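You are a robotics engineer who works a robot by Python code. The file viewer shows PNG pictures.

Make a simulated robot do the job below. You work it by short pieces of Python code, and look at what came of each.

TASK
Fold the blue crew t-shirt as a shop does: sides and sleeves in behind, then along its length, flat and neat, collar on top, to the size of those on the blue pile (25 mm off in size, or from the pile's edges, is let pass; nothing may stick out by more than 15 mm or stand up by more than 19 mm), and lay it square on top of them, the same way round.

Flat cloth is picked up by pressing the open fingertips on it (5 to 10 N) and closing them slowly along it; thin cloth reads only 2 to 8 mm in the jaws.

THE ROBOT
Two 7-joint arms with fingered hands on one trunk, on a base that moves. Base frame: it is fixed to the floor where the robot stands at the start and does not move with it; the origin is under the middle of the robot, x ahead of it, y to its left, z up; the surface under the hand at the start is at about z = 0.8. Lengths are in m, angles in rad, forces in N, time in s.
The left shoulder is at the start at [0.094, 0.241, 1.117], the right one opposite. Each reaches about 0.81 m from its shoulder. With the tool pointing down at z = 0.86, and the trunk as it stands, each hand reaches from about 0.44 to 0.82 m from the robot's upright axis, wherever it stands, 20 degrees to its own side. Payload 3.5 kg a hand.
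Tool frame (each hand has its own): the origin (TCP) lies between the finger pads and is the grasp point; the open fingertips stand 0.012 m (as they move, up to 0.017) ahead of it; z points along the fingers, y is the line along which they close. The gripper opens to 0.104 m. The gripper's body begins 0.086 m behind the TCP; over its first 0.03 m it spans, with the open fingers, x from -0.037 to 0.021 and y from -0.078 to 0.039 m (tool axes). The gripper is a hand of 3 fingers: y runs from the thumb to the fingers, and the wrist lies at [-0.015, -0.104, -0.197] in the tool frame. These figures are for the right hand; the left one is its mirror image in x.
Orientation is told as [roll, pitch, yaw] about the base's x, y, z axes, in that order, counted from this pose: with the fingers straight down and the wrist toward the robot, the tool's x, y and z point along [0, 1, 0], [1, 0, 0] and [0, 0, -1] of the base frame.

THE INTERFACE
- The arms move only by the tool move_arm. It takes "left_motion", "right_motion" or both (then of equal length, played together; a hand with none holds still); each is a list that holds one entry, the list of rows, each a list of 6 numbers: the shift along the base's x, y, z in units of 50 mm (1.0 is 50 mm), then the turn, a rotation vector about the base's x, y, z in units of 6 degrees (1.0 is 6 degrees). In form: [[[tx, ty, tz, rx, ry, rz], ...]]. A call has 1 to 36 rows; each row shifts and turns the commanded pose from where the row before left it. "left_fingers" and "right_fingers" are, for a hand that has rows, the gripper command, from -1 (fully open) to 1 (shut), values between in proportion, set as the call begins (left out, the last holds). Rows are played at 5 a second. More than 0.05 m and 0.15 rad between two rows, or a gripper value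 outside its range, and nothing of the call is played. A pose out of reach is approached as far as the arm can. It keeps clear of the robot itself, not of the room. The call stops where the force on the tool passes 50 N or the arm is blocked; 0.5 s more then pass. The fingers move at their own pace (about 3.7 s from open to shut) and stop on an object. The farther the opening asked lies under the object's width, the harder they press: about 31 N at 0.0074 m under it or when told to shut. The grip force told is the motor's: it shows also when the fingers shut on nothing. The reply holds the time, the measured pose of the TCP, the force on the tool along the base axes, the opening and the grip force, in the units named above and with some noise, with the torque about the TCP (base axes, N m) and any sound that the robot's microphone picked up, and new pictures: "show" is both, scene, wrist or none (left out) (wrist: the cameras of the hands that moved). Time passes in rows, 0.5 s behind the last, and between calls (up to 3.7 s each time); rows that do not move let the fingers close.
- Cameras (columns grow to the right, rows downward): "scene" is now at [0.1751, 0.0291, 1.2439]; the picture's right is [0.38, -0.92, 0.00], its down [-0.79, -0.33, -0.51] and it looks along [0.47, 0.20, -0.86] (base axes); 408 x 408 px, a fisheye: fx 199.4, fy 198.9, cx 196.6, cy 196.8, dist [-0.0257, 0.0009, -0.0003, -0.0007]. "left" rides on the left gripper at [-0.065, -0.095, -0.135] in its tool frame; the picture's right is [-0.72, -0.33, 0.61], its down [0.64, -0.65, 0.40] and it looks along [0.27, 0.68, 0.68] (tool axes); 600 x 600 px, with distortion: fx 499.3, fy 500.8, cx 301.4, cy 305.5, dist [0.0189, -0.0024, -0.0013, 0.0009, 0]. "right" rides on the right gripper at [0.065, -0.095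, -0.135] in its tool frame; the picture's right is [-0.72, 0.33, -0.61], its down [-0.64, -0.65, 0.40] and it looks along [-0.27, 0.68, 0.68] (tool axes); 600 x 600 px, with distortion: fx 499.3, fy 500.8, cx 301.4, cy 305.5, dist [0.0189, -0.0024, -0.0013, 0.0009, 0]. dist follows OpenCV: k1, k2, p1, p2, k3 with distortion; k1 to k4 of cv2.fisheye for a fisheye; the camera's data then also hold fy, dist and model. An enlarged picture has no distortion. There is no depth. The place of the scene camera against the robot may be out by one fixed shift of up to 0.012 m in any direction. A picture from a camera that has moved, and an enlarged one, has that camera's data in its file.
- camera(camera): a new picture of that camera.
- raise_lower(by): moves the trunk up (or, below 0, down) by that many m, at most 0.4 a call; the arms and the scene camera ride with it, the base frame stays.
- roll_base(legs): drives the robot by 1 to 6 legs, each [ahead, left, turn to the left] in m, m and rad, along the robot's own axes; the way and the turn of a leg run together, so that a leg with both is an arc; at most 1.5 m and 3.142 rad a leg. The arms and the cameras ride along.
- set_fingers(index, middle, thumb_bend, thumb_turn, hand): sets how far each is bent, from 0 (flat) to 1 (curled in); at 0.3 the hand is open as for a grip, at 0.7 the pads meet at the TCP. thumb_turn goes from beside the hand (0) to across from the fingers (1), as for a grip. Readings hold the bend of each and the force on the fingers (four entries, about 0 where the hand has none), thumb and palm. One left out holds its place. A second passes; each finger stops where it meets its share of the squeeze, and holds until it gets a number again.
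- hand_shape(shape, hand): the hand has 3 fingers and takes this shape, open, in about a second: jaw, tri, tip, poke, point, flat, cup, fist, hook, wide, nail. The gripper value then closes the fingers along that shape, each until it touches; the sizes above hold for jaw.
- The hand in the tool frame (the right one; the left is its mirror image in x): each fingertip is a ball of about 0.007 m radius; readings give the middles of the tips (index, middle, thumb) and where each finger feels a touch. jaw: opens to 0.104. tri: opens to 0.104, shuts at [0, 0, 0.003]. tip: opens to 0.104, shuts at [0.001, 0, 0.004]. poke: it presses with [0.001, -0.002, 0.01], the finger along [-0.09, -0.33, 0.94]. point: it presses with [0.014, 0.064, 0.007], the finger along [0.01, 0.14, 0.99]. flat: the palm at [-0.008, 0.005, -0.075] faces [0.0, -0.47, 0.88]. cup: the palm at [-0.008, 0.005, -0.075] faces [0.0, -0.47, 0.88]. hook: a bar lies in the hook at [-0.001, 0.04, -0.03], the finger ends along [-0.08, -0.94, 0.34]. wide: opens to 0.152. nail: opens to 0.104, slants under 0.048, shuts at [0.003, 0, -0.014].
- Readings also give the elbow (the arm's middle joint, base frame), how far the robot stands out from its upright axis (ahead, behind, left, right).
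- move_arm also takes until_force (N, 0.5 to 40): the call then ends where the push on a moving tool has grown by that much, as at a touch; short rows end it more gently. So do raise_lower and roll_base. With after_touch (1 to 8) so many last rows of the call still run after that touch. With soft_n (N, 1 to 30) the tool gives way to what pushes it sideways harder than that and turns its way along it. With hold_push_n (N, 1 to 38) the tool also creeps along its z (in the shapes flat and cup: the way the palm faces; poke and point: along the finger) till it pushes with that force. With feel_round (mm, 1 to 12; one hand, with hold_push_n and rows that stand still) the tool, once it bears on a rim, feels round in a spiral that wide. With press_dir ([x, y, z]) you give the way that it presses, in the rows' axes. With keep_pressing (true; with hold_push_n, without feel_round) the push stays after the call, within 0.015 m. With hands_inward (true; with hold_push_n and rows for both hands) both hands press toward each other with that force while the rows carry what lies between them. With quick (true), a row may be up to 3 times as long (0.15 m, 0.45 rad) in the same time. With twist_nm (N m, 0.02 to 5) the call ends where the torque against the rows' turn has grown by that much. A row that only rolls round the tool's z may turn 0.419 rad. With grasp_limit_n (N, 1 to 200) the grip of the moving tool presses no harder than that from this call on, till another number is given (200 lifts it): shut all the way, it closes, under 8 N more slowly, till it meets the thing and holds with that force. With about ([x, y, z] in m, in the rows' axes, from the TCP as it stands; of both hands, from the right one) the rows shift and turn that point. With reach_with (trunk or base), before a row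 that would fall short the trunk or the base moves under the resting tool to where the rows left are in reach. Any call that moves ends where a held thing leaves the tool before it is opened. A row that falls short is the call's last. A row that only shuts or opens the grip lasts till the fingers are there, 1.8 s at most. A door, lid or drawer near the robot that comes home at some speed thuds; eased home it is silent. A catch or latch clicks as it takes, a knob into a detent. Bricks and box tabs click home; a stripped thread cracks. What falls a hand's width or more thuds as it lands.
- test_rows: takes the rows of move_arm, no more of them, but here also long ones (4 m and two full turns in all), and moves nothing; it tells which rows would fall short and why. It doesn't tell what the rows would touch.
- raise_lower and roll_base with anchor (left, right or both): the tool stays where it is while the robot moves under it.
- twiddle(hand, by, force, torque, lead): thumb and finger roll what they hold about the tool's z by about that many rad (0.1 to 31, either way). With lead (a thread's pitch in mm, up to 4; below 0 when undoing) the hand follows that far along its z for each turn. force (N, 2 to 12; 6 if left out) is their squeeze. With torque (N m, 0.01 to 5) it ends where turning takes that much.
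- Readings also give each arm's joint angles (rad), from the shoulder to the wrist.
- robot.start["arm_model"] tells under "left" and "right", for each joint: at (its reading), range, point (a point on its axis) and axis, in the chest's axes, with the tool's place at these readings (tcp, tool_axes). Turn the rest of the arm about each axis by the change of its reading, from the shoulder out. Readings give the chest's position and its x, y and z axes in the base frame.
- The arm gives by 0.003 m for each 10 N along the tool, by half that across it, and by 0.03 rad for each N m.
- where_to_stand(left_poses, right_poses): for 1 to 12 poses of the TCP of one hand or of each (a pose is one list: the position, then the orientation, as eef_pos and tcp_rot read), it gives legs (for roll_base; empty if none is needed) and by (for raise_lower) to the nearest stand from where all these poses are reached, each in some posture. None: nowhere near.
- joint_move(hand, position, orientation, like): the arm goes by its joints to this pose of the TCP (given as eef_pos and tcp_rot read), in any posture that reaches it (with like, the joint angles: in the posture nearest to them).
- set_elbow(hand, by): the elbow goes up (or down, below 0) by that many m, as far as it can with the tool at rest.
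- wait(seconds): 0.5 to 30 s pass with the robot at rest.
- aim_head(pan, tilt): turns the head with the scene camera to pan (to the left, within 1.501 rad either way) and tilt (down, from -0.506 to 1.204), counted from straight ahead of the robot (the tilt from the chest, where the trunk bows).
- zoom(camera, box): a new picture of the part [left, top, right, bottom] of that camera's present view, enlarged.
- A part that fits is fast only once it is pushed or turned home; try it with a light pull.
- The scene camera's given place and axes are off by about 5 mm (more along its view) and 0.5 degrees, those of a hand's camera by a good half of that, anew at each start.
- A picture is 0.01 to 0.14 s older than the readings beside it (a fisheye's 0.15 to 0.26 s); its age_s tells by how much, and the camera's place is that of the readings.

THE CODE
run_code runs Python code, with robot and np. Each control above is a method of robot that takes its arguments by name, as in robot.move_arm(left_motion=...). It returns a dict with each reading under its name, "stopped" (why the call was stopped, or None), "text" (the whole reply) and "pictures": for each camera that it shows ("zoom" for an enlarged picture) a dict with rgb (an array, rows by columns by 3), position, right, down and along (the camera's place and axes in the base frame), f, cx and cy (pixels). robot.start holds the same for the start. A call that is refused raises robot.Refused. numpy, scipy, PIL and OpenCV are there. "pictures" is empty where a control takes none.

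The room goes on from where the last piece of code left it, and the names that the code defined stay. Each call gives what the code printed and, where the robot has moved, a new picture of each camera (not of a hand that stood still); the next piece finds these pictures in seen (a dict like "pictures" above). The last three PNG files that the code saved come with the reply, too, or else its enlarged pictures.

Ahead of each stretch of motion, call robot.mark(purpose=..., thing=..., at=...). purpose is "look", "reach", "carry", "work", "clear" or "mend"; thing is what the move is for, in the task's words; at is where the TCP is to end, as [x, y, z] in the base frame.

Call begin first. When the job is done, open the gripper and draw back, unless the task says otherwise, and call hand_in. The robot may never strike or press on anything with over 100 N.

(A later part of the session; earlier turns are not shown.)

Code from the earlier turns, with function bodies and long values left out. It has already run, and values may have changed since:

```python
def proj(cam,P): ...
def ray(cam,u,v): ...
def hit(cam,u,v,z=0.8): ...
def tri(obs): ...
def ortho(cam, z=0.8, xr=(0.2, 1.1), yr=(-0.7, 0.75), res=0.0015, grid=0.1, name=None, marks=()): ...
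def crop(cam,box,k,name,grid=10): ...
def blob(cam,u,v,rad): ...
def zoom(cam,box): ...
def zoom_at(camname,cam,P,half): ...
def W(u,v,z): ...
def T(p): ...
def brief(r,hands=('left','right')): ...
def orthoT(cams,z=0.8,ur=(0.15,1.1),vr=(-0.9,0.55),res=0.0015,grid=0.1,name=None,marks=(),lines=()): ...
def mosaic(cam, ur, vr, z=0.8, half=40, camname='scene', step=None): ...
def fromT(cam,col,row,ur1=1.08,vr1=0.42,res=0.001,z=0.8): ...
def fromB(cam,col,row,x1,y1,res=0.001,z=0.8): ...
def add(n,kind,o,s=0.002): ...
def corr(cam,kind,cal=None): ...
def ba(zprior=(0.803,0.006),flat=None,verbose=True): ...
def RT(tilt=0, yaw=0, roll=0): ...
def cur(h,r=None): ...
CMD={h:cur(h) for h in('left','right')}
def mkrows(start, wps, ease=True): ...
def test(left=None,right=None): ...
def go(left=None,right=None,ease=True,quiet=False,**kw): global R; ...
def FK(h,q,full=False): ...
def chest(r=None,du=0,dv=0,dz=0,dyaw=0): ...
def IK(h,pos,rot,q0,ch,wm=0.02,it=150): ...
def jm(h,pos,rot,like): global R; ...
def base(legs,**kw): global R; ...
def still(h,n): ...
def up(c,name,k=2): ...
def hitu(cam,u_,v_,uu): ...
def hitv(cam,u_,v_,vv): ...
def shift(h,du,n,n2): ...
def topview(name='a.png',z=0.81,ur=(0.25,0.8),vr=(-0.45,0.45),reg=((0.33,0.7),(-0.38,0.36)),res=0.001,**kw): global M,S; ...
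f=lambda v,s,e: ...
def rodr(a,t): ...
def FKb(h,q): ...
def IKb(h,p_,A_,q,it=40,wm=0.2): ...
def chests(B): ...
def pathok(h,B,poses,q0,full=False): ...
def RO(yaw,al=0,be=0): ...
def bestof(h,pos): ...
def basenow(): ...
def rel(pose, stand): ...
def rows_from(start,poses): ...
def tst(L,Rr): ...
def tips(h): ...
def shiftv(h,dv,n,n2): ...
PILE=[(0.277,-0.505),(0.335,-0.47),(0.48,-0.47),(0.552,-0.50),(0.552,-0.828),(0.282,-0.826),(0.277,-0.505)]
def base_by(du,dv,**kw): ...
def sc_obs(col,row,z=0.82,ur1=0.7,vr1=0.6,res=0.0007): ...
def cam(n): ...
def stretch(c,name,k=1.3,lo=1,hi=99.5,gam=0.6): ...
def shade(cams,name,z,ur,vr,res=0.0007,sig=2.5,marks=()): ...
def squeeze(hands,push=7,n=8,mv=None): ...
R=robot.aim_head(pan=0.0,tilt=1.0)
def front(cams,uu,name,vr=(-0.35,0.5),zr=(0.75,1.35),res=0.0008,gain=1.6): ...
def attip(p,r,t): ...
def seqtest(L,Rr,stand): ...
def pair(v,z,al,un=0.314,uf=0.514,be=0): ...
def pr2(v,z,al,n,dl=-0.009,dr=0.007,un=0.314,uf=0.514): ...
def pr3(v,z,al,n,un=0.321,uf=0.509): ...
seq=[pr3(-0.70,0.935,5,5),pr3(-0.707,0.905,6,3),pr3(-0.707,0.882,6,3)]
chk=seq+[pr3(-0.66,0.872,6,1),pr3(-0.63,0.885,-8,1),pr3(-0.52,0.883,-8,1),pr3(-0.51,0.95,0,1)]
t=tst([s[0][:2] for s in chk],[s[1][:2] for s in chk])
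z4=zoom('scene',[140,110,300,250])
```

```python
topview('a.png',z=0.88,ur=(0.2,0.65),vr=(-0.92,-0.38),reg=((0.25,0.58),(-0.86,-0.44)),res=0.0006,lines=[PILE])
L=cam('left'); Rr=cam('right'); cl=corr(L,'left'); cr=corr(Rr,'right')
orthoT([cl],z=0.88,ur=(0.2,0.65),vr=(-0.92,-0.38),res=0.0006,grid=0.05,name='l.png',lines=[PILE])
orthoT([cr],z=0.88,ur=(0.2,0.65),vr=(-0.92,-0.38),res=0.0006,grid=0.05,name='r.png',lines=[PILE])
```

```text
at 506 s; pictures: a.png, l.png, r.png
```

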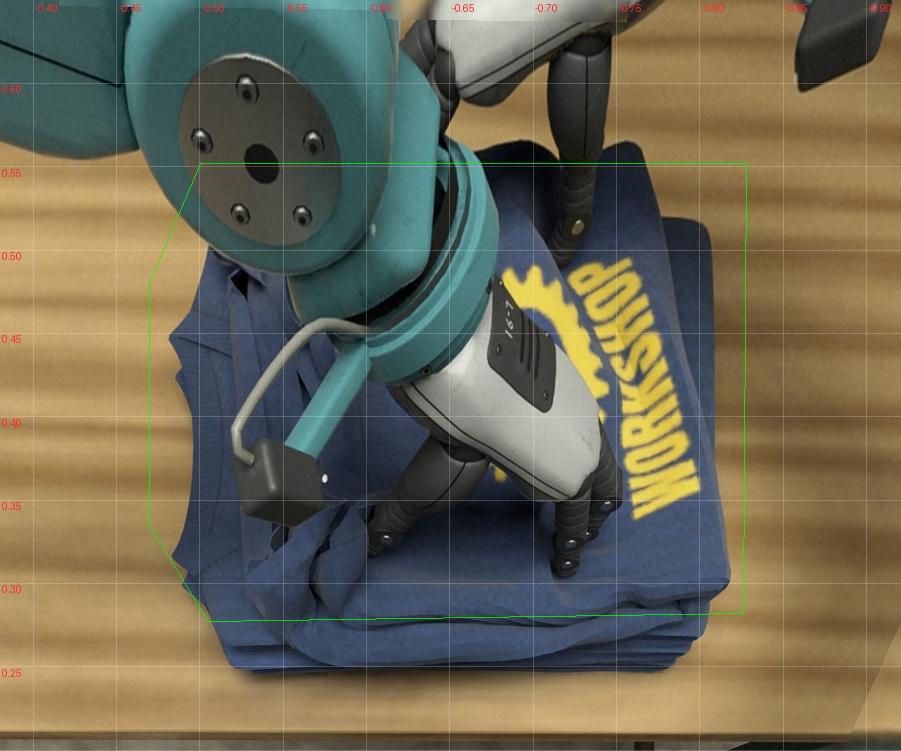

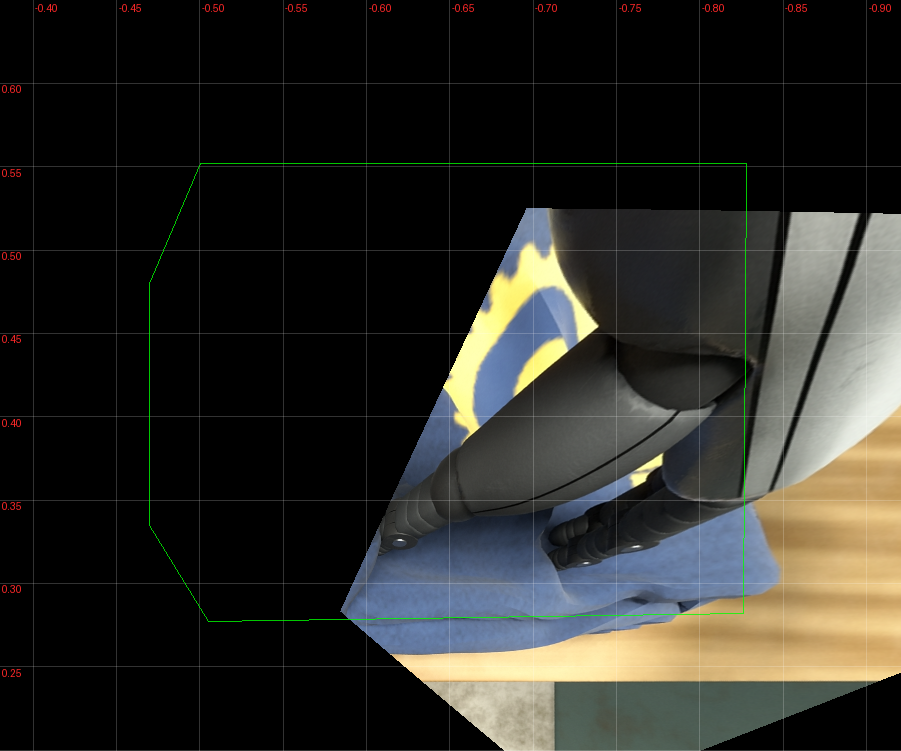

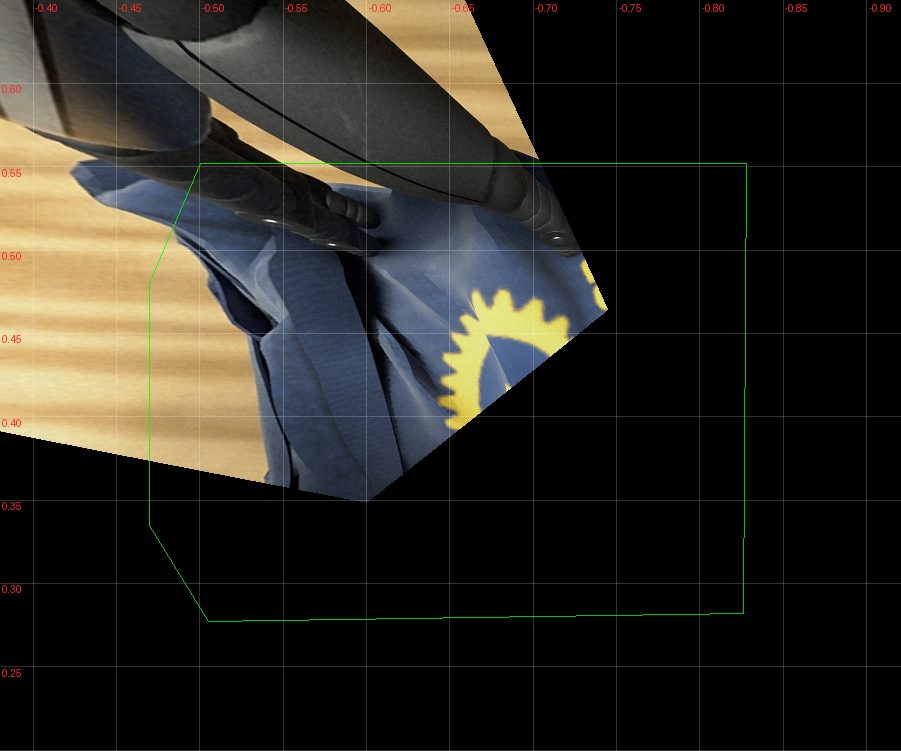

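```python
robot.mark(purpose='mend',thing='folded blue crew t-shirt (turned on the pile)',at=[float(x) for x in W(0.508,-0.715,0.881)])
go(still('left',3),still('right',3),hold_push_n=6,quiet=True)
pl=CMD['left'][0]+W(0.0,-0.010,0); pr_=CMD['right'][0]+W(0.002,-0.053,0)
go([(pl,CMD['left'][1],12),(pl,CMD['left'][1],1)],[(pr_,CMD['right'][1],12),(pr_,CMD['right'][1],1)],hold_push_n=6)
print(tips('left'),tips('right'))
topview('a.png',z=0.88,ur=(0.2,0.65),vr=(-0.92,-0.38),reg=((0.25,0.58),(-0.86,-0.44)),res=0.0006,lines=[PILE])
```

```text
t 510.3 stopped None base [0.1059, -0.5973, 0.284] chest [0.1759, -0.5744, 1.12]
left T [ 0.3207 -0.6719  0.8827] rot [0.002, 0.093, -1.288] F [-1.6, 3.5, 7.4] w 0.1008 gf 0.1 ff [0.0, 0.1, 0.0, 0.0, 0.1, 0.0] elbow [ 0.324 -0.316  1.158] q [1.946, 0.241, -1.833, 1.906, 1.606, -0.757, 0.087]
right T [ 0.5097 -0.7099  0.881 ] rot [-0.004, -0.101, 1.857] F [-0.3, 3.9, 6.3] w 0.0911 gf 0.0 ff [0.0, 0.0, 0.1, 0.0, 0.1, 0.0] elbow [ 0.287 -0.979  1.038] q [1.445, 0.557, -1.155, 1.281, 1.84, -1.258, -0.988]
["left joints allow a turn about the tool's z of: [2.094, -2.618]", "right joints allow a turn about the tool's z of: [3.84, -0.873]"]
[array([ 0.31413595, -0.71874634,  0.87339711]), array([ 0.33161406, -0.73061178,  0.87323224]), array([ 0.32040858, -0.6123648 ,  0.88704849])] [array([ 0.5042554 , -0.65107629,  0.88362406]), array([ 0.52035109, -0.65002128,  0.88439598]), array([ 0.50753327, -0.7580659 ,  0.87420029])]
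at 512 s; pictures: scene, right, left, a.png
```

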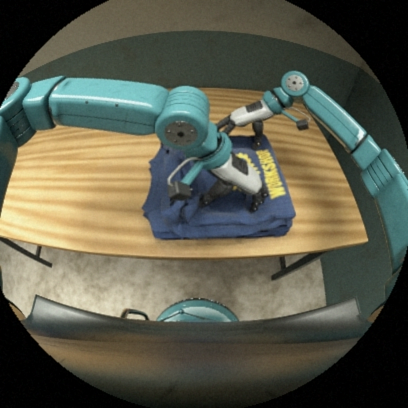

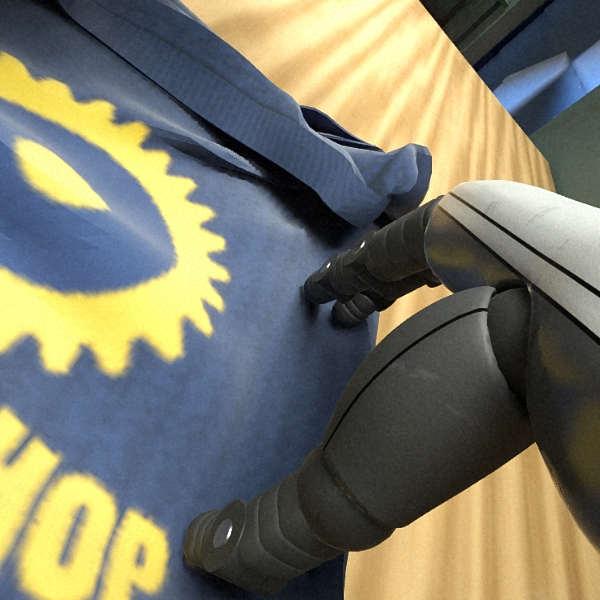

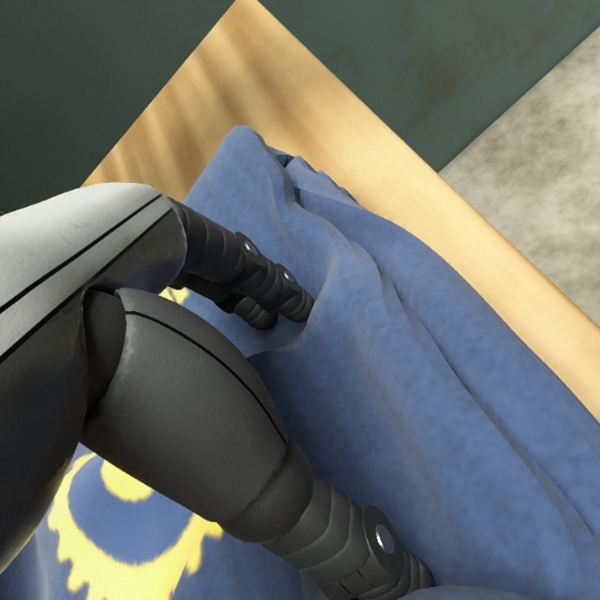

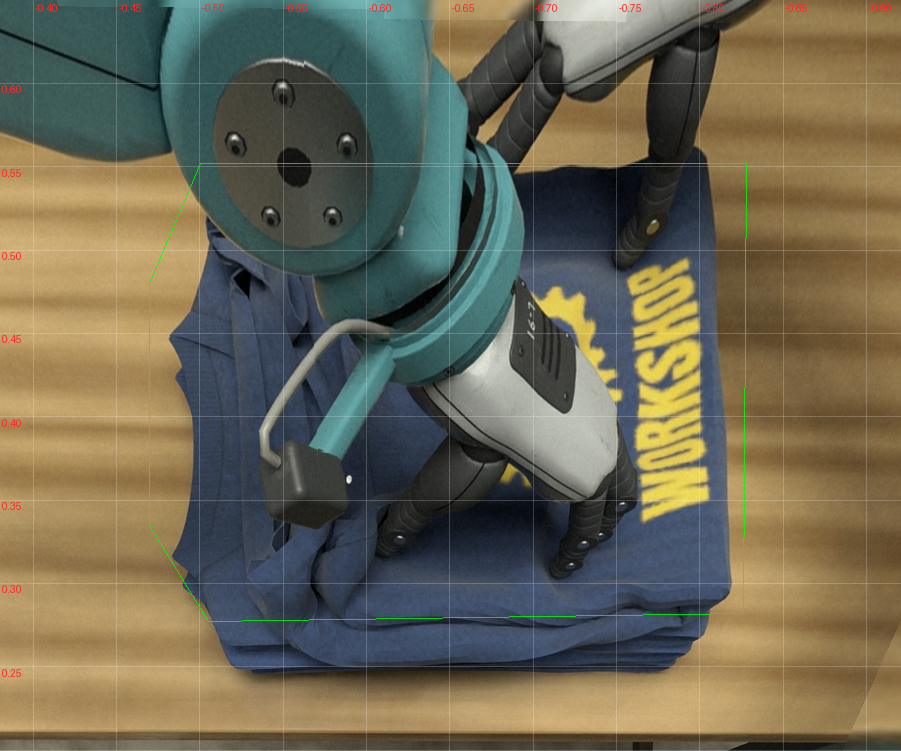

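```python
robot.mark(purpose='work',thing='collar of the folded blue crew t-shirt',at=[float(x) for x in W(0.32,-0.53,0.89)])
tl_=(0,-0.06,0.002); tr_=(-0.002,0.059,0.004)
def sw(vl,vr,z,al,n,un=0.319,uf=0.512):
    rl,rr=RO(-90,al),RO(90,al)
    return (attip(W(un,vl,z),rl,tl_),rl,n),(attip(W(uf,vr,z),rr,tr_),rr,n)
seq=[sw(-0.612,-0.648,0.888,-3,3),sw(-0.595,-0.61,0.883,-10,4),sw(-0.53,-0.53,0.881,-10,8),sw(-0.465,-0.465,0.879,-9,8),sw(-0.458,-0.458,0.93,-6,4)]
t=tst([s[0][:2] for s in seq],[s[1][:2] for s in seq]); print(t)
if 'every row' in t:
    go([s[0] for s in seq],[s[1] for s in seq])
    z4=zoom('scene',[130,110,310,260]); up(z4,'z4.png',2)
    topview('a.png',z=0.88,ur=(0.2,0.65),vr=(-0.92,-0.38),reg=((0.25,0.58),(-0.86,-0.44)),res=0.0006,lines=[PILE])
```

```text
every row is in reach
t 517.9 stopped None base [0.106, -0.5973, 0.284] chest [0.1772, -0.575, 1.1195]
left T [ 0.3195 -0.5182  0.9357] rot [0.002, -0.096, -1.285] F [0.1, -0.2, -0.7] w 0.0977 gf 0.1 ff [0.0, 0.0, 0.0, 0.0, 0.0, 0.1] elbow [ 0.229 -0.137  1.145] q [1.95, 0.929, -1.74, 2.229, 1.897, -0.778, -0.401]
right T [ 0.5106 -0.5191  0.936 ] rot [0.003, 0.103, 1.854] F [1.4, 0.4, -0.1] w 0.0961 gf 0.0 ff [0.1, 0.1, 0.0, 0.0, 0.0, 0.0] elbow [ 0.328 -0.799  1.121] q [1.789, -0.047, -1.466, 0.84, 1.862, -1.239, -0.728]
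["left joints allow a turn about the tool's z of: [3.142, -0.698]", "right joints allow a turn about the tool's z of: [2.094, -0.175]"]
at 520 s; pictures: scene, right, left, z4.png, a.png
```

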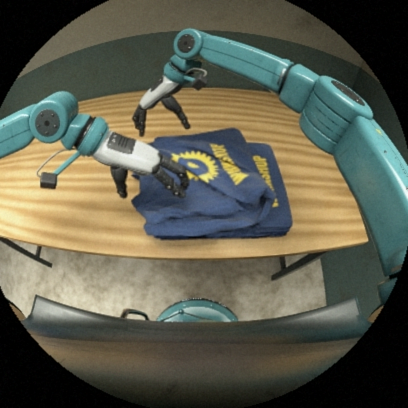

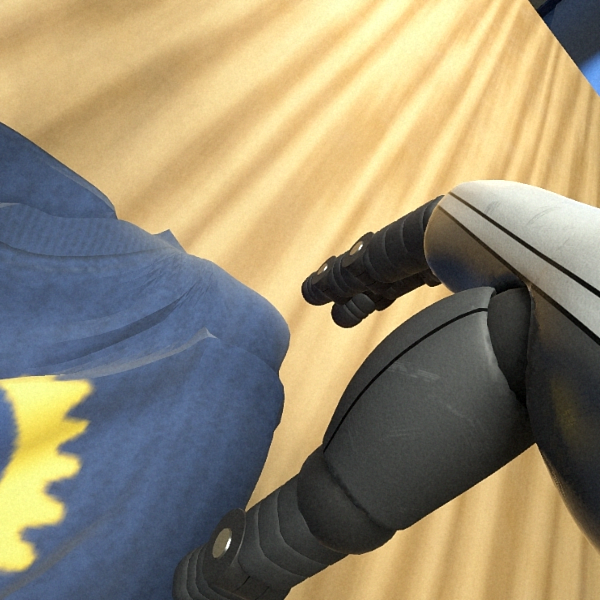

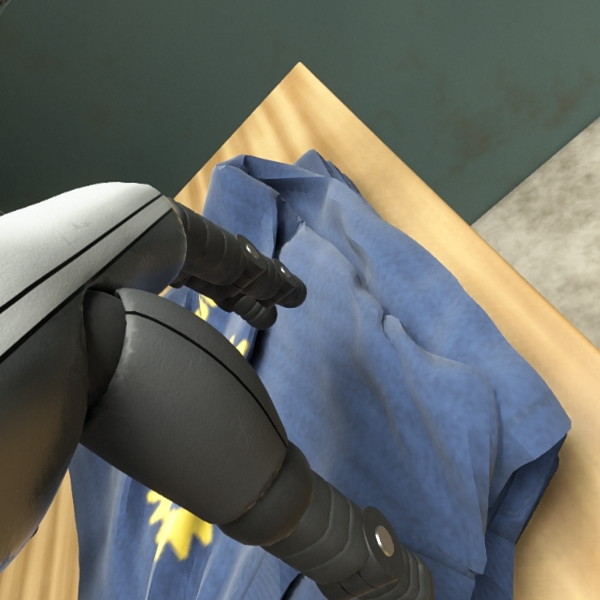

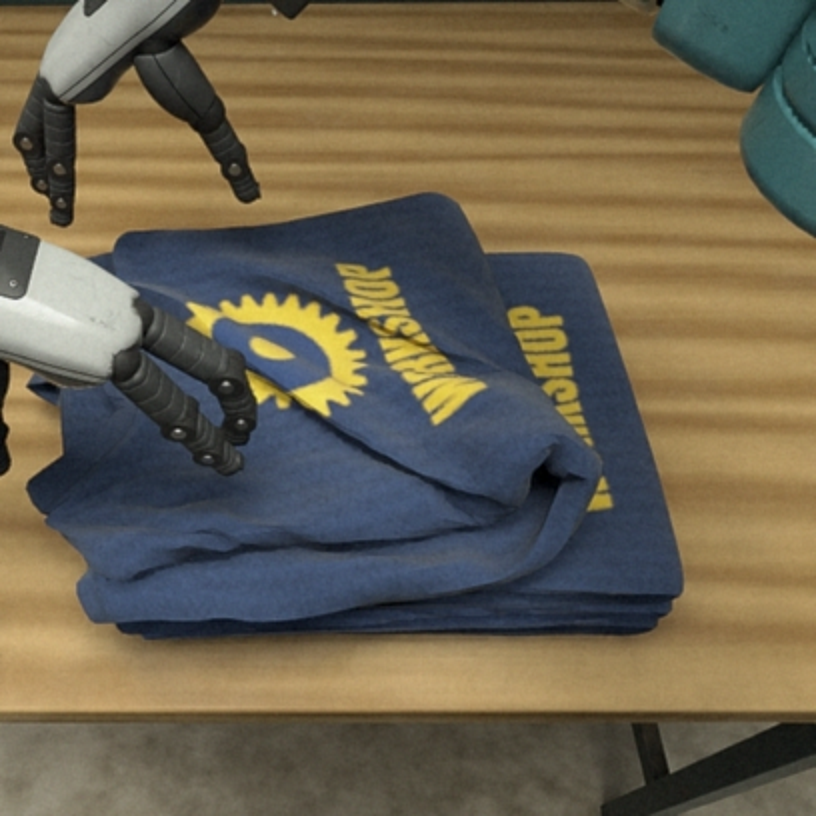

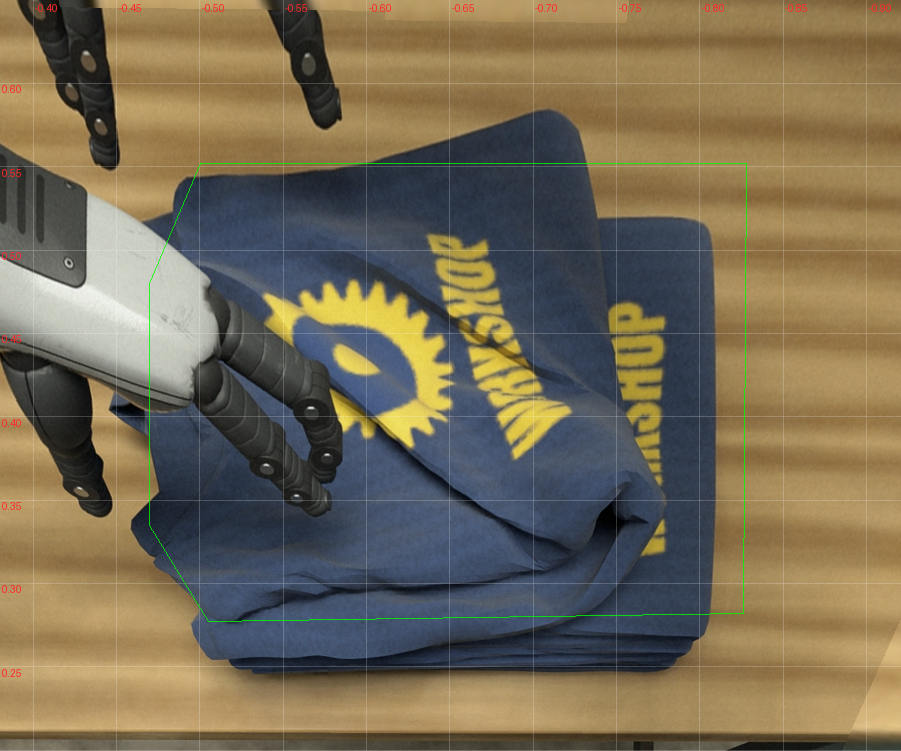

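```python
L=cam('left'); Rr=cam('right'); cl=corr(L,'left'); cr=corr(Rr,'right')
z1=zoom('right',[0,100,360,460]); up(z1,'z1.png',1)
z2=zoom('left',[180,120,600,600]); up(z2,'z2.png',1)
z3=zoom('scene',[118,140,200,245]); up(z3,'z3.png',2)
```

```text
at 523 s; pictures: z1.png, z2.png, z3.png
```

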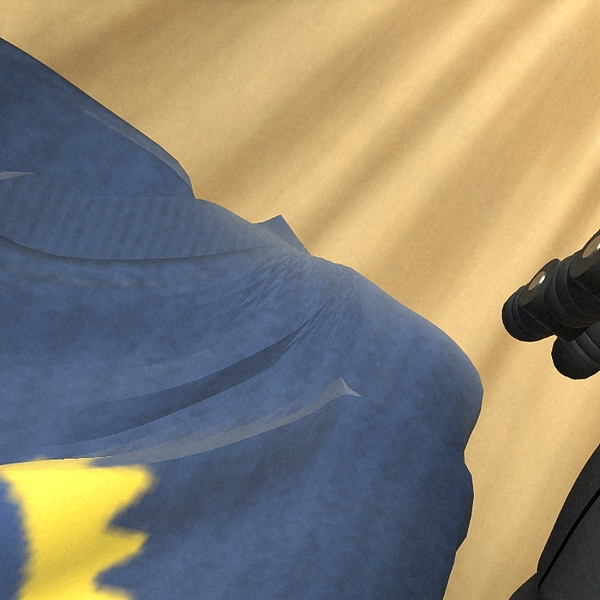

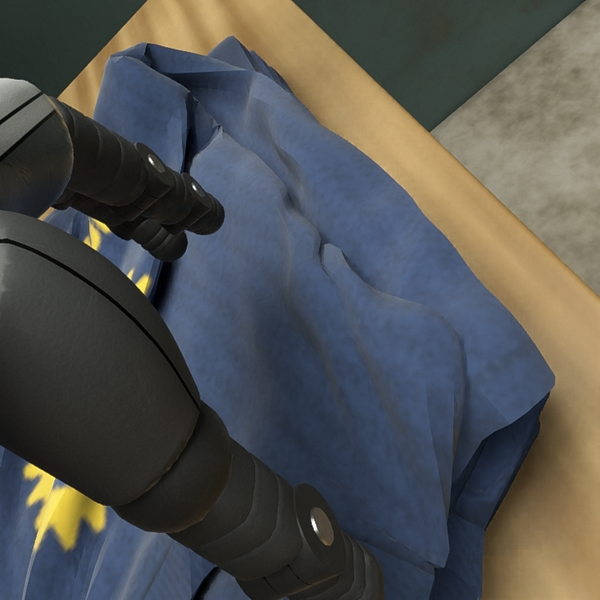

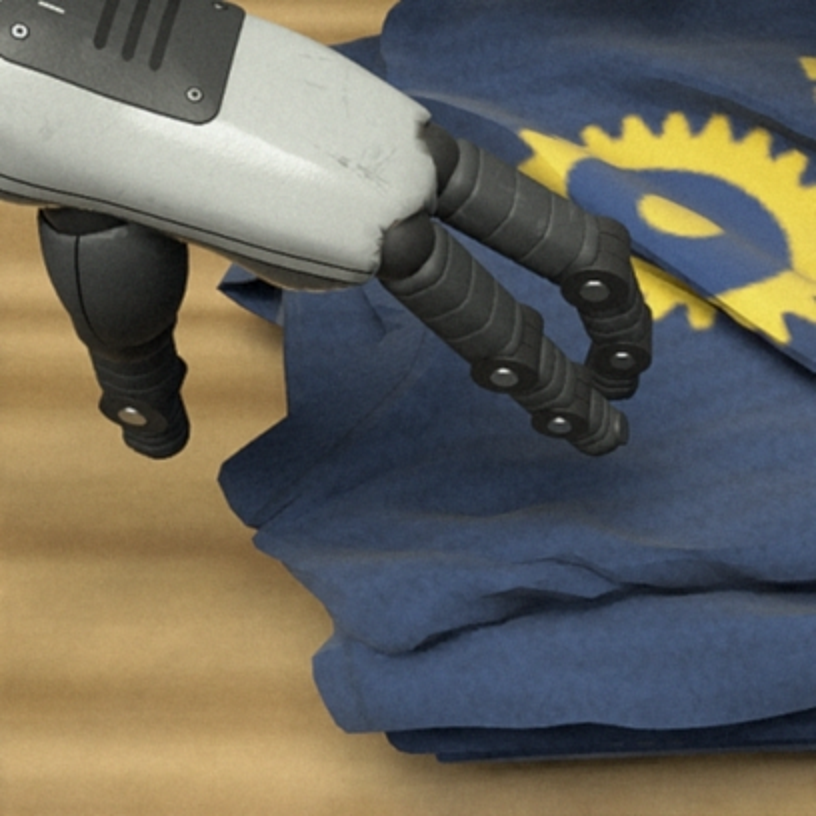

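```python
robot.mark(purpose='look',thing='folded blue crew t-shirt on the pile',at=[float(x) for x in W(0.35,-0.34,0.93)])
Lw=[(W(0.33,-0.44,0.95),RO(-90,-8),5),(W(0.345,-0.35,0.93),RO(-90,-12),5)]
Rw=[(W(0.53,-0.60,0.97),RO(90,0),5),(W(0.55,-0.72,0.98),RO(90,5),5)]
t=tst([w[:2] for w in Lw],[w[:2] for w in Rw]); print(t)
if 'every row' in t:
    go(Lw,Rw)
    z4=zoom('scene',[120,110,310,260]); up(z4,'z4.png',2)
    topview('a.png',z=0.875,ur=(0.2,0.65),vr=(-0.92,-0.38),reg=((0.25,0.58),(-0.86,-0.40)),res=0.0006,lines=[PILE])
```

```text
every row is in reach
t 525.4 stopped None base [0.106, -0.5973, 0.284] chest [0.1771, -0.575, 1.1197]
left T [ 0.3458 -0.3507  0.9275] rot [-0.002, -0.197, -1.285] F [-0.3, -0.4, 0.3] w 0.0977 gf 0.0 ff [0.0, 0.0, 0.0, 0.0, 0.1, 0.0] elbow [ 0.118 -0.072  1.115] q [1.792, 1.365, -1.635, 1.984, 2.309, -1.087, -1.162]
right T [ 0.5506 -0.7234  0.9752] rot [0.003, -0.094, 1.852] F [0.4, 0.4, 0.7] w 0.0961 gf 0.0 ff [0.0, 0.0, 0.1, 0.1, 0.0, 0.1] elbow [ 0.311 -0.95   1.111] q [1.733, 0.456, -1.272, 0.974, 2.023, -1.408, -1.061]
["left joints allow a turn about the tool's z of: [2.618, -1.222]", "right joints allow a turn about the tool's z of: [3.316, -0.349]"]
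at 527 s; pictures: scene, right, left, z4.png, a.png
```

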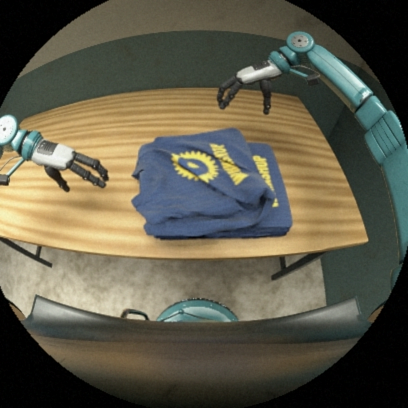

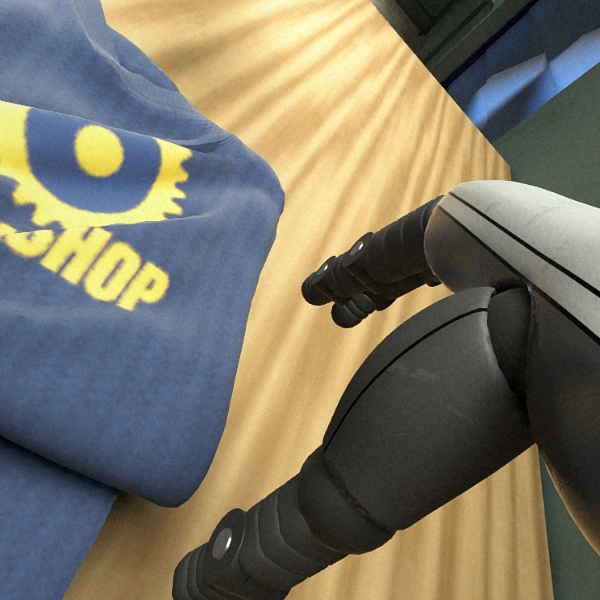

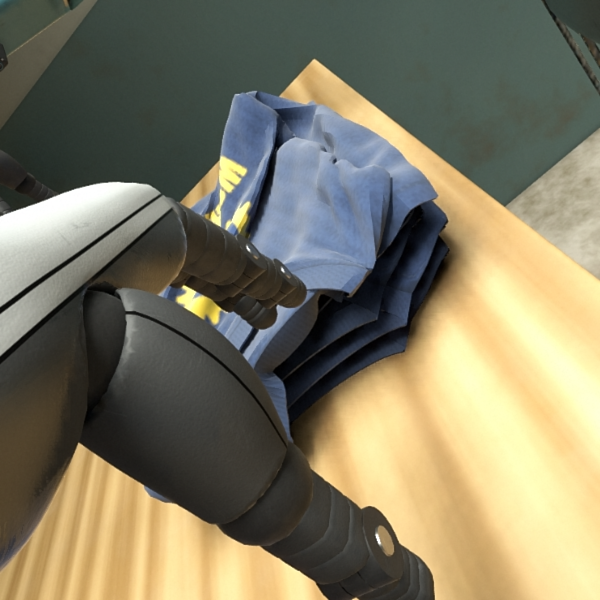

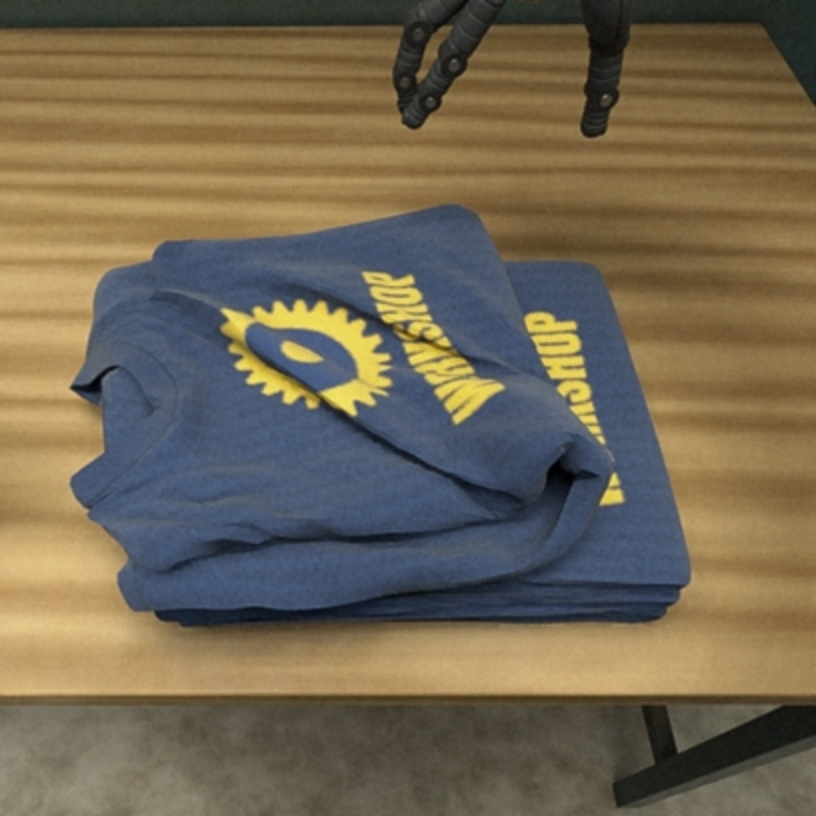

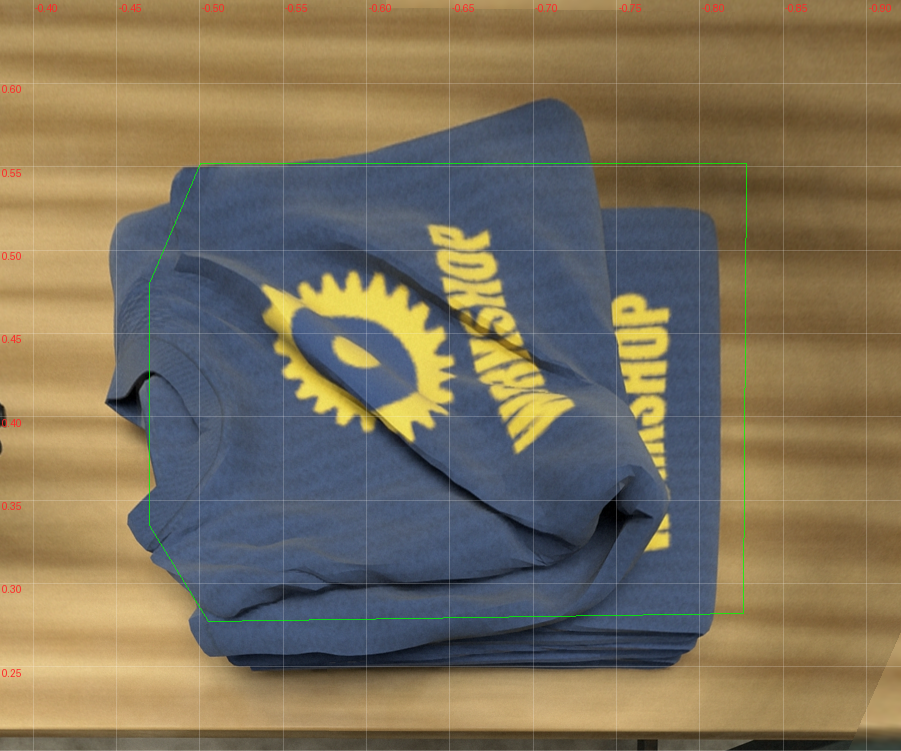

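```python
robot.mark(purpose='mend',thing='folded blue crew t-shirt (sheared on the pile)',at=[float(x) for x in W(0.51,-0.765,0.88)])
Lw=[(W(0.33,-0.50,0.935),RO(-90,-3),6),(W(0.325,-0.54,0.905),RO(-90,0),3),(W(0.325,-0.54,0.886),RO(-90,0),3)]
Rw=[(W(0.527,-0.685,0.94),RO(90,1),6),(W(0.52,-0.675,0.905),RO(90,0),3),(W(0.52,-0.675,0.886),RO(90,0),3)]
t=tst([w[:2] for w in Lw]+[Lw[-1][:2]],[w[:2] for w in Rw]+[(W(0.51,-0.765,0.88),RO(78))]); print(t)
if 'every row' in t:
    go(Lw,Rw,left_fingers=0.4,right_fingers=0.4,quiet=True)
    go(still('left',9),still('right',9),hold_push_n=7)
    print(tips('left'),tips('right'))
    if R['right_ft_force'][2]>4 and R['left_ft_force'][2]>4:
        p=CMD['right'][0]+W(-0.004,-0.06,0)
        go(still('left',13),[(p,RO(83),12),(p,RO(83),1)],hold_push_n=7)
    topview('a.png',z=0.875,ur=(0.2,0.65),vr=(-0.92,-0.38),reg=((0.25,0.58),(-0.86,-0.40)),res=0.0006,lines=[PILE])
```

```text
every row is in reach
t 532.7 stopped None base [0.106, -0.5973, 0.284] chest [0.1764, -0.575, 1.1194]
left T [ 0.3255 -0.542   0.8797] rot [-0.002, 0.003, -1.283] F [-0.1, 0.0, 7.8] w 0.03 gf 0.0 ff [0.0, 0.0, 0.1, 0.0, 0.0, 0.0] elbow [ 0.267 -0.175  1.135] q [1.892, 0.752, -1.84, 2.159, 1.688, -0.738, -0.25]
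right T [ 0.5201 -0.6775  0.8796] rot [0.0, -0.005, 1.852] F [0.5, 0.1, 6.4] w 0.0198 gf 0.5 ff [0.0, 0.0, 0.1, 0.0, 0.0, 0.0] elbow [ 0.308 -0.948  1.069] q [1.599, 0.449, -1.379, 1.196, 1.883, -1.192, -0.927]
["left joints allow a turn about the tool's z of: [3.142, -2.618]", "right joints allow a turn about the tool's z of: [3.491, -0.698]"]
[array([ 0.31921677, -0.56433796,  0.87534573]), array([ 0.33551652, -0.56418425,  0.87541343]), array([ 0.32536872, -0.51842323,  0.87737082])] [array([ 0.51500286, -0.66128265,  0.87528105]), array([ 0.53080704, -0.66003857,  0.87608754]), array([ 0.52009506, -0.69410714,  0.87671704])]
t 535.6 stopped None base [0.106, -0.5973, 0.284] chest [0.1764, -0.575, 1.1194]
left T [ 0.3259 -0.5418  0.8783] rot [0.0, 0.005, -1.283] F [0.6, -1.5, 7.3] w 0.0218 gf 0.6 ff [0.1, 0.0, 0.1, 0.0, 0.0, 0.0] elbow [ 0.267 -0.175  1.134] q [1.89, 0.752, -1.841, 2.159, 1.681, -0.737, -0.246]
right T [ 0.5163 -0.7358  0.8788] rot [0.0, -0.011, 1.738] F [-0.7, 4.3, 6.1] w 0.0205 gf 0.1 ff [0.0, 0.0, 0.0, 0.0, 0.1, 0.0] elbow [ 0.285 -0.996  1.066] q [1.564, 0.627, -1.347, 1.326, 1.864, -1.164, -0.866]
["left joints allow a turn about the tool's z of: [3.142, -2.618]", "right joints allow a turn about the tool's z of: [3.665, -0.873]"]
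at 537 s; pictures: scene, right, left, a.png
```

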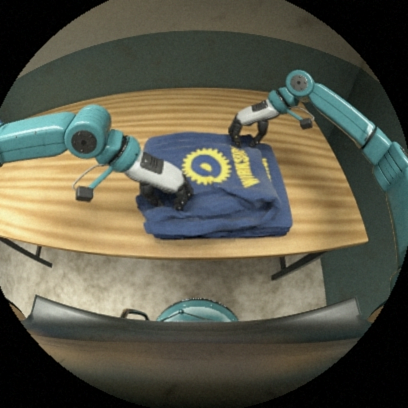

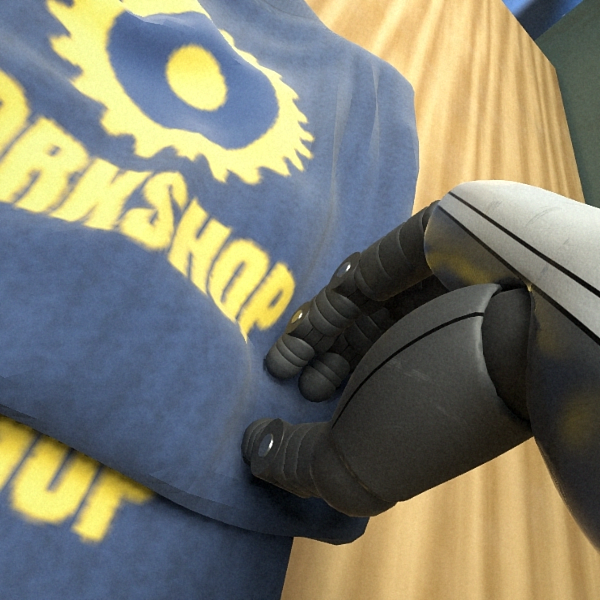

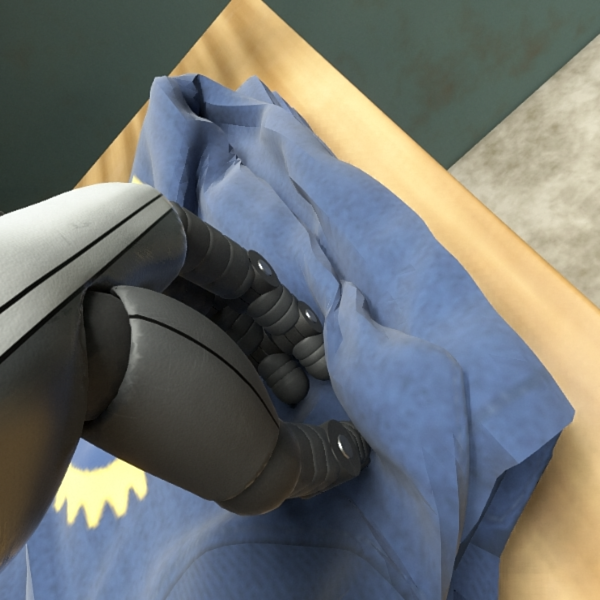

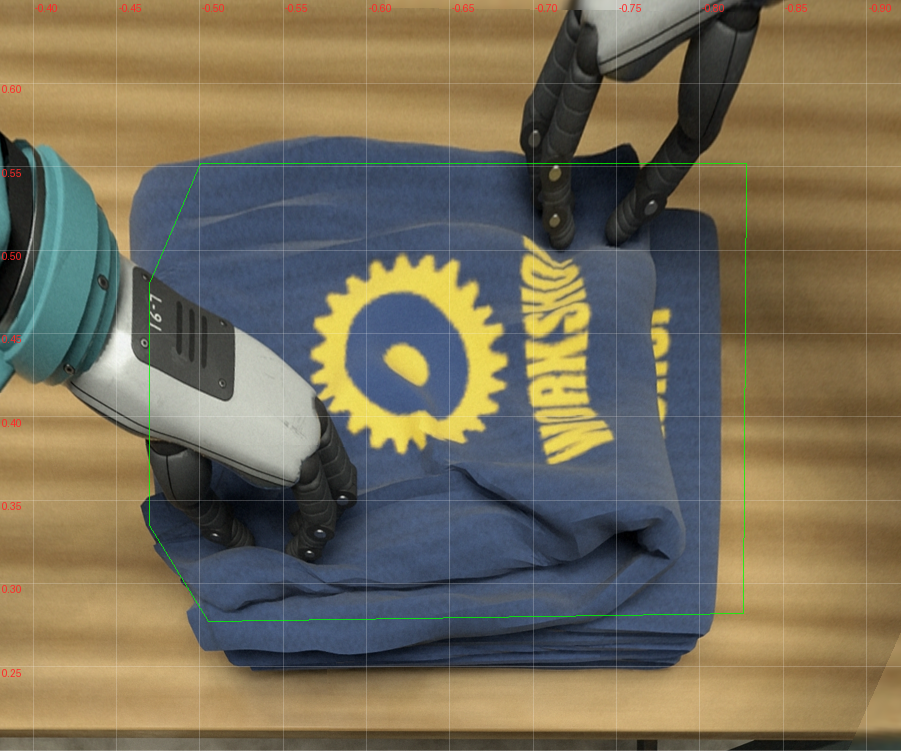

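```python
p=CMD['right'][0]+W(-0.007,-0.046,0)
go(still('left',11),[(p,RO(82),10),(p,RO(82),1)],hold_push_n=7)
print(tips('right'))
topview('a.png',z=0.875,ur=(0.2,0.65),vr=(-0.92,-0.38),reg=((0.25,0.58),(-0.86,-0.40)),res=0.0006,lines=[PILE])
z4=zoom('scene',[130,110,310,260]); up(z4,'z4.png',2)
```

```text
t 539.0 stopped None base [0.106, -0.5973, 0.284] chest [0.1764, -0.5749, 1.1194]
left T [ 0.3259 -0.5418  0.8783] rot [0.0, 0.005, -1.283] F [1.1, -1.3, 6.8] w 0.0218 gf 0.7 ff [0.0, 0.0, 0.0, 0.1, 0.1, 0.1] elbow [ 0.267 -0.175  1.134] q [1.89, 0.752, -1.841, 2.159, 1.681, -0.737, -0.246]
right T [ 0.5098 -0.7811  0.8787] rot [0.0, 0.002, 1.718] F [-0.1, 4.5, 7.7] w 0.0208 gf 0.6 ff [0.1, 0.1, 0.0, 0.0, 0.0, 0.1] elbow [ 0.267 -1.023  1.066] q [1.545, 0.73, -1.319, 1.367, 1.874, -1.201, -0.906]
["left joints allow a turn about the tool's z of: [3.142, -2.618]", "right joints allow a turn about the tool's z of: [4.014, -1.222]"]
[array([ 0.50593958, -0.76348952,  0.87426621]), array([ 0.52302608, -0.76403218,  0.87466261]), array([ 0.50778052, -0.79766009,  0.87573341])]
at 541 s; pictures: scene, right, a.png, z4.png
```

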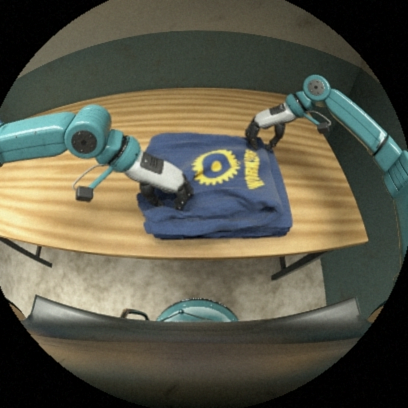

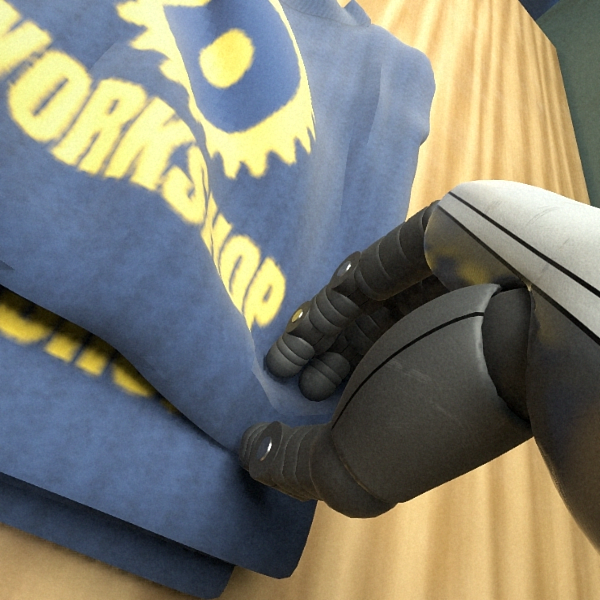

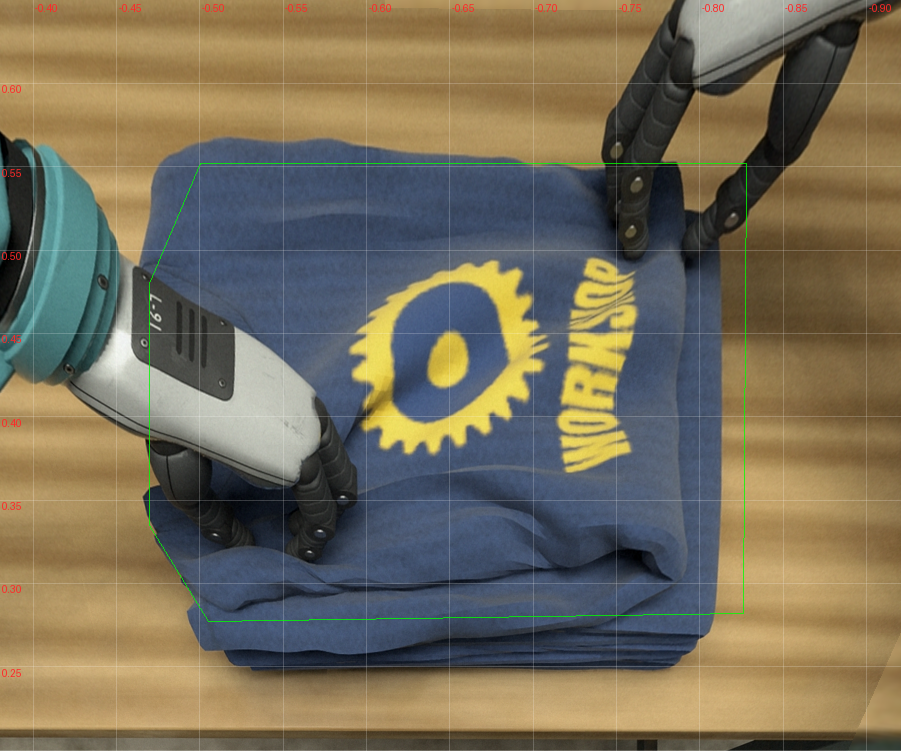

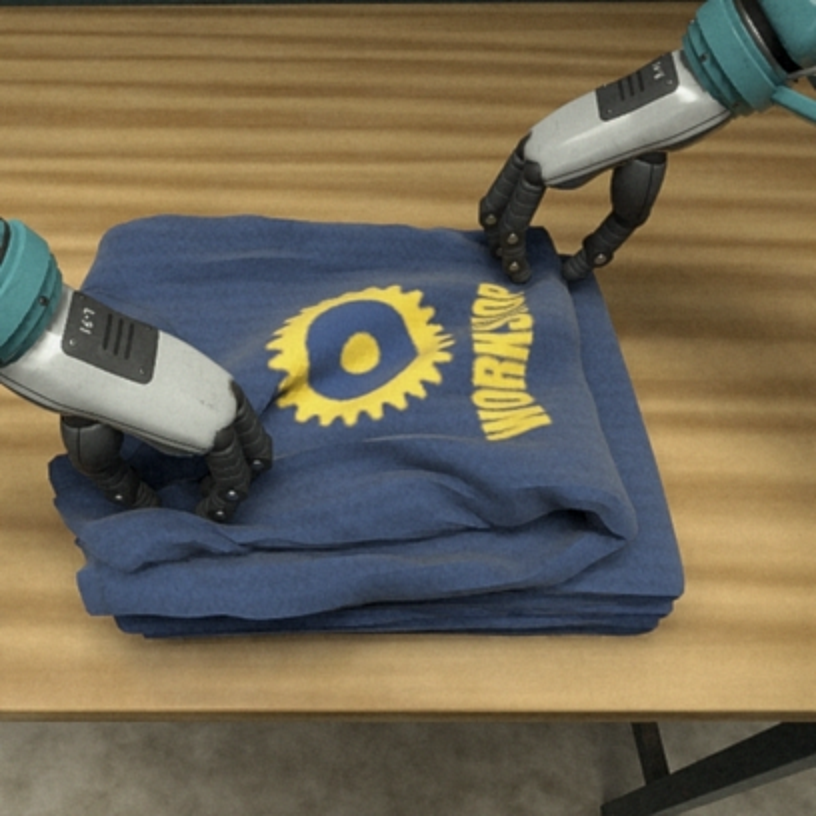

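```python
robot.mark(purpose='mend',thing='near fold corner of the folded blue crew t-shirt',at=[float(x) for x in W(0.315,-0.785,0.88)])
Rw=[(W(0.505,-0.778,0.925),RO(84),3),(W(0.42,-0.755,0.945),RO(88),5),(W(0.348,-0.738,0.925),RO(90),5),(W(0.345,-0.737,0.888),RO(90),5)]
Lw=[(*CMD['left'],w[2]) for w in Rw]
t=tst([w[:2] for w in Lw]+[Lw[-1][:2]],[w[:2] for w in Rw]+[(W(0.315,-0.785,0.88),RO(90))]); print(t)
if 'every row' in t:
    go(None,Rw,right_fingers=0.6,quiet=True)
    go(still('left',8),still('right',8),hold_push_n=6)
    print(tips('right'))
    if R['right_ft_force'][2]>3:
        p=CMD['right'][0]+W(-0.03,-0.04,0)
        go(still('left',11),[(p,RO(90),10),(p,RO(90),1)],hold_push_n=6)
    topview('a.png',z=0.875,ur=(0.2,0.65),vr=(-0.92,-0.38),reg=((0.25,0.58),(-0.86,-0.40)),res=0.0006,lines=[PILE])
    z4=zoom('scene',[130,110,310,260]); up(z4,'z4.png',2)
```

```text
every row is in reach
t 547.0 stopped None base [0.106, -0.5973, 0.284] chest [0.1767, -0.5752, 1.1193]
left T [ 0.326  -0.5423  0.8788] rot [-0.002, 0.005, -1.283] F [-0.2, -0.8, 6.3] w 0.0205 gf 0.8 ff [0.0, 0.1, 0.0, 0.1, 0.1, 0.1] elbow [ 0.266 -0.176  1.134] q [1.892, 0.75, -1.84, 2.157, 1.684, -0.738, -0.246]
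right T [ 0.3442 -0.7401  0.8793] rot [0.002, 0.011, 1.85] F [0.4, 0.4, 5.6] w 0.0134 gf 0.6 ff [0.1, 0.0, 0.0, 0.1, 0.0, 0.0] elbow [ 0.21  -1.079  1.068] q [1.494, 0.993, -1.365, 2.124, 1.724, -1.058, -0.527]
["left joints allow a turn about the tool's z of: [3.142, -2.618]", "right joints allow a turn about the tool's z of: [1.047, -2.967]"]
[array([ 0.33827316, -0.72996224,  0.8761011 ]), array([ 0.3550846 , -0.72794826,  0.87634438]), array([ 0.34316439, -0.75078063,  0.87691985])]
t 549.4 stopped None base [0.106, -0.5973, 0.284] chest [0.1768, -0.5749, 1.1193]
left T [ 0.326  -0.5424  0.879 ] rot [-0.002, 0.005, -1.283] F [-0.3, -1.3, 5.9] w 0.0204 gf 0.6 ff [0.1, 0.1, 0.0, 0.1, 0.0, 0.0] elbow [ 0.267 -0.176  1.134] q [1.892, 0.75, -1.838, 2.157, 1.684, -0.738, -0.246]
right T [ 0.3155 -0.7794  0.8791] rot [-0.002, -0.004, 1.848] F [2.2, 4.9, 6.7] w 0.0131 gf 0.5 ff [0.0, 0.1, 0.0, 0.0, 0.1, 0.0] elbow [ 0.164 -1.111  1.075] q [1.445, 1.178, -1.337, 2.232, 1.785, -1.037, -0.623]
["left joints allow a turn about the tool's z of: [3.142, -2.618]", "right joints allow a turn about the tool's z of: [0.698, -3.142]"]
at 551 s; pictures: scene, right, a.png, z4.png
```

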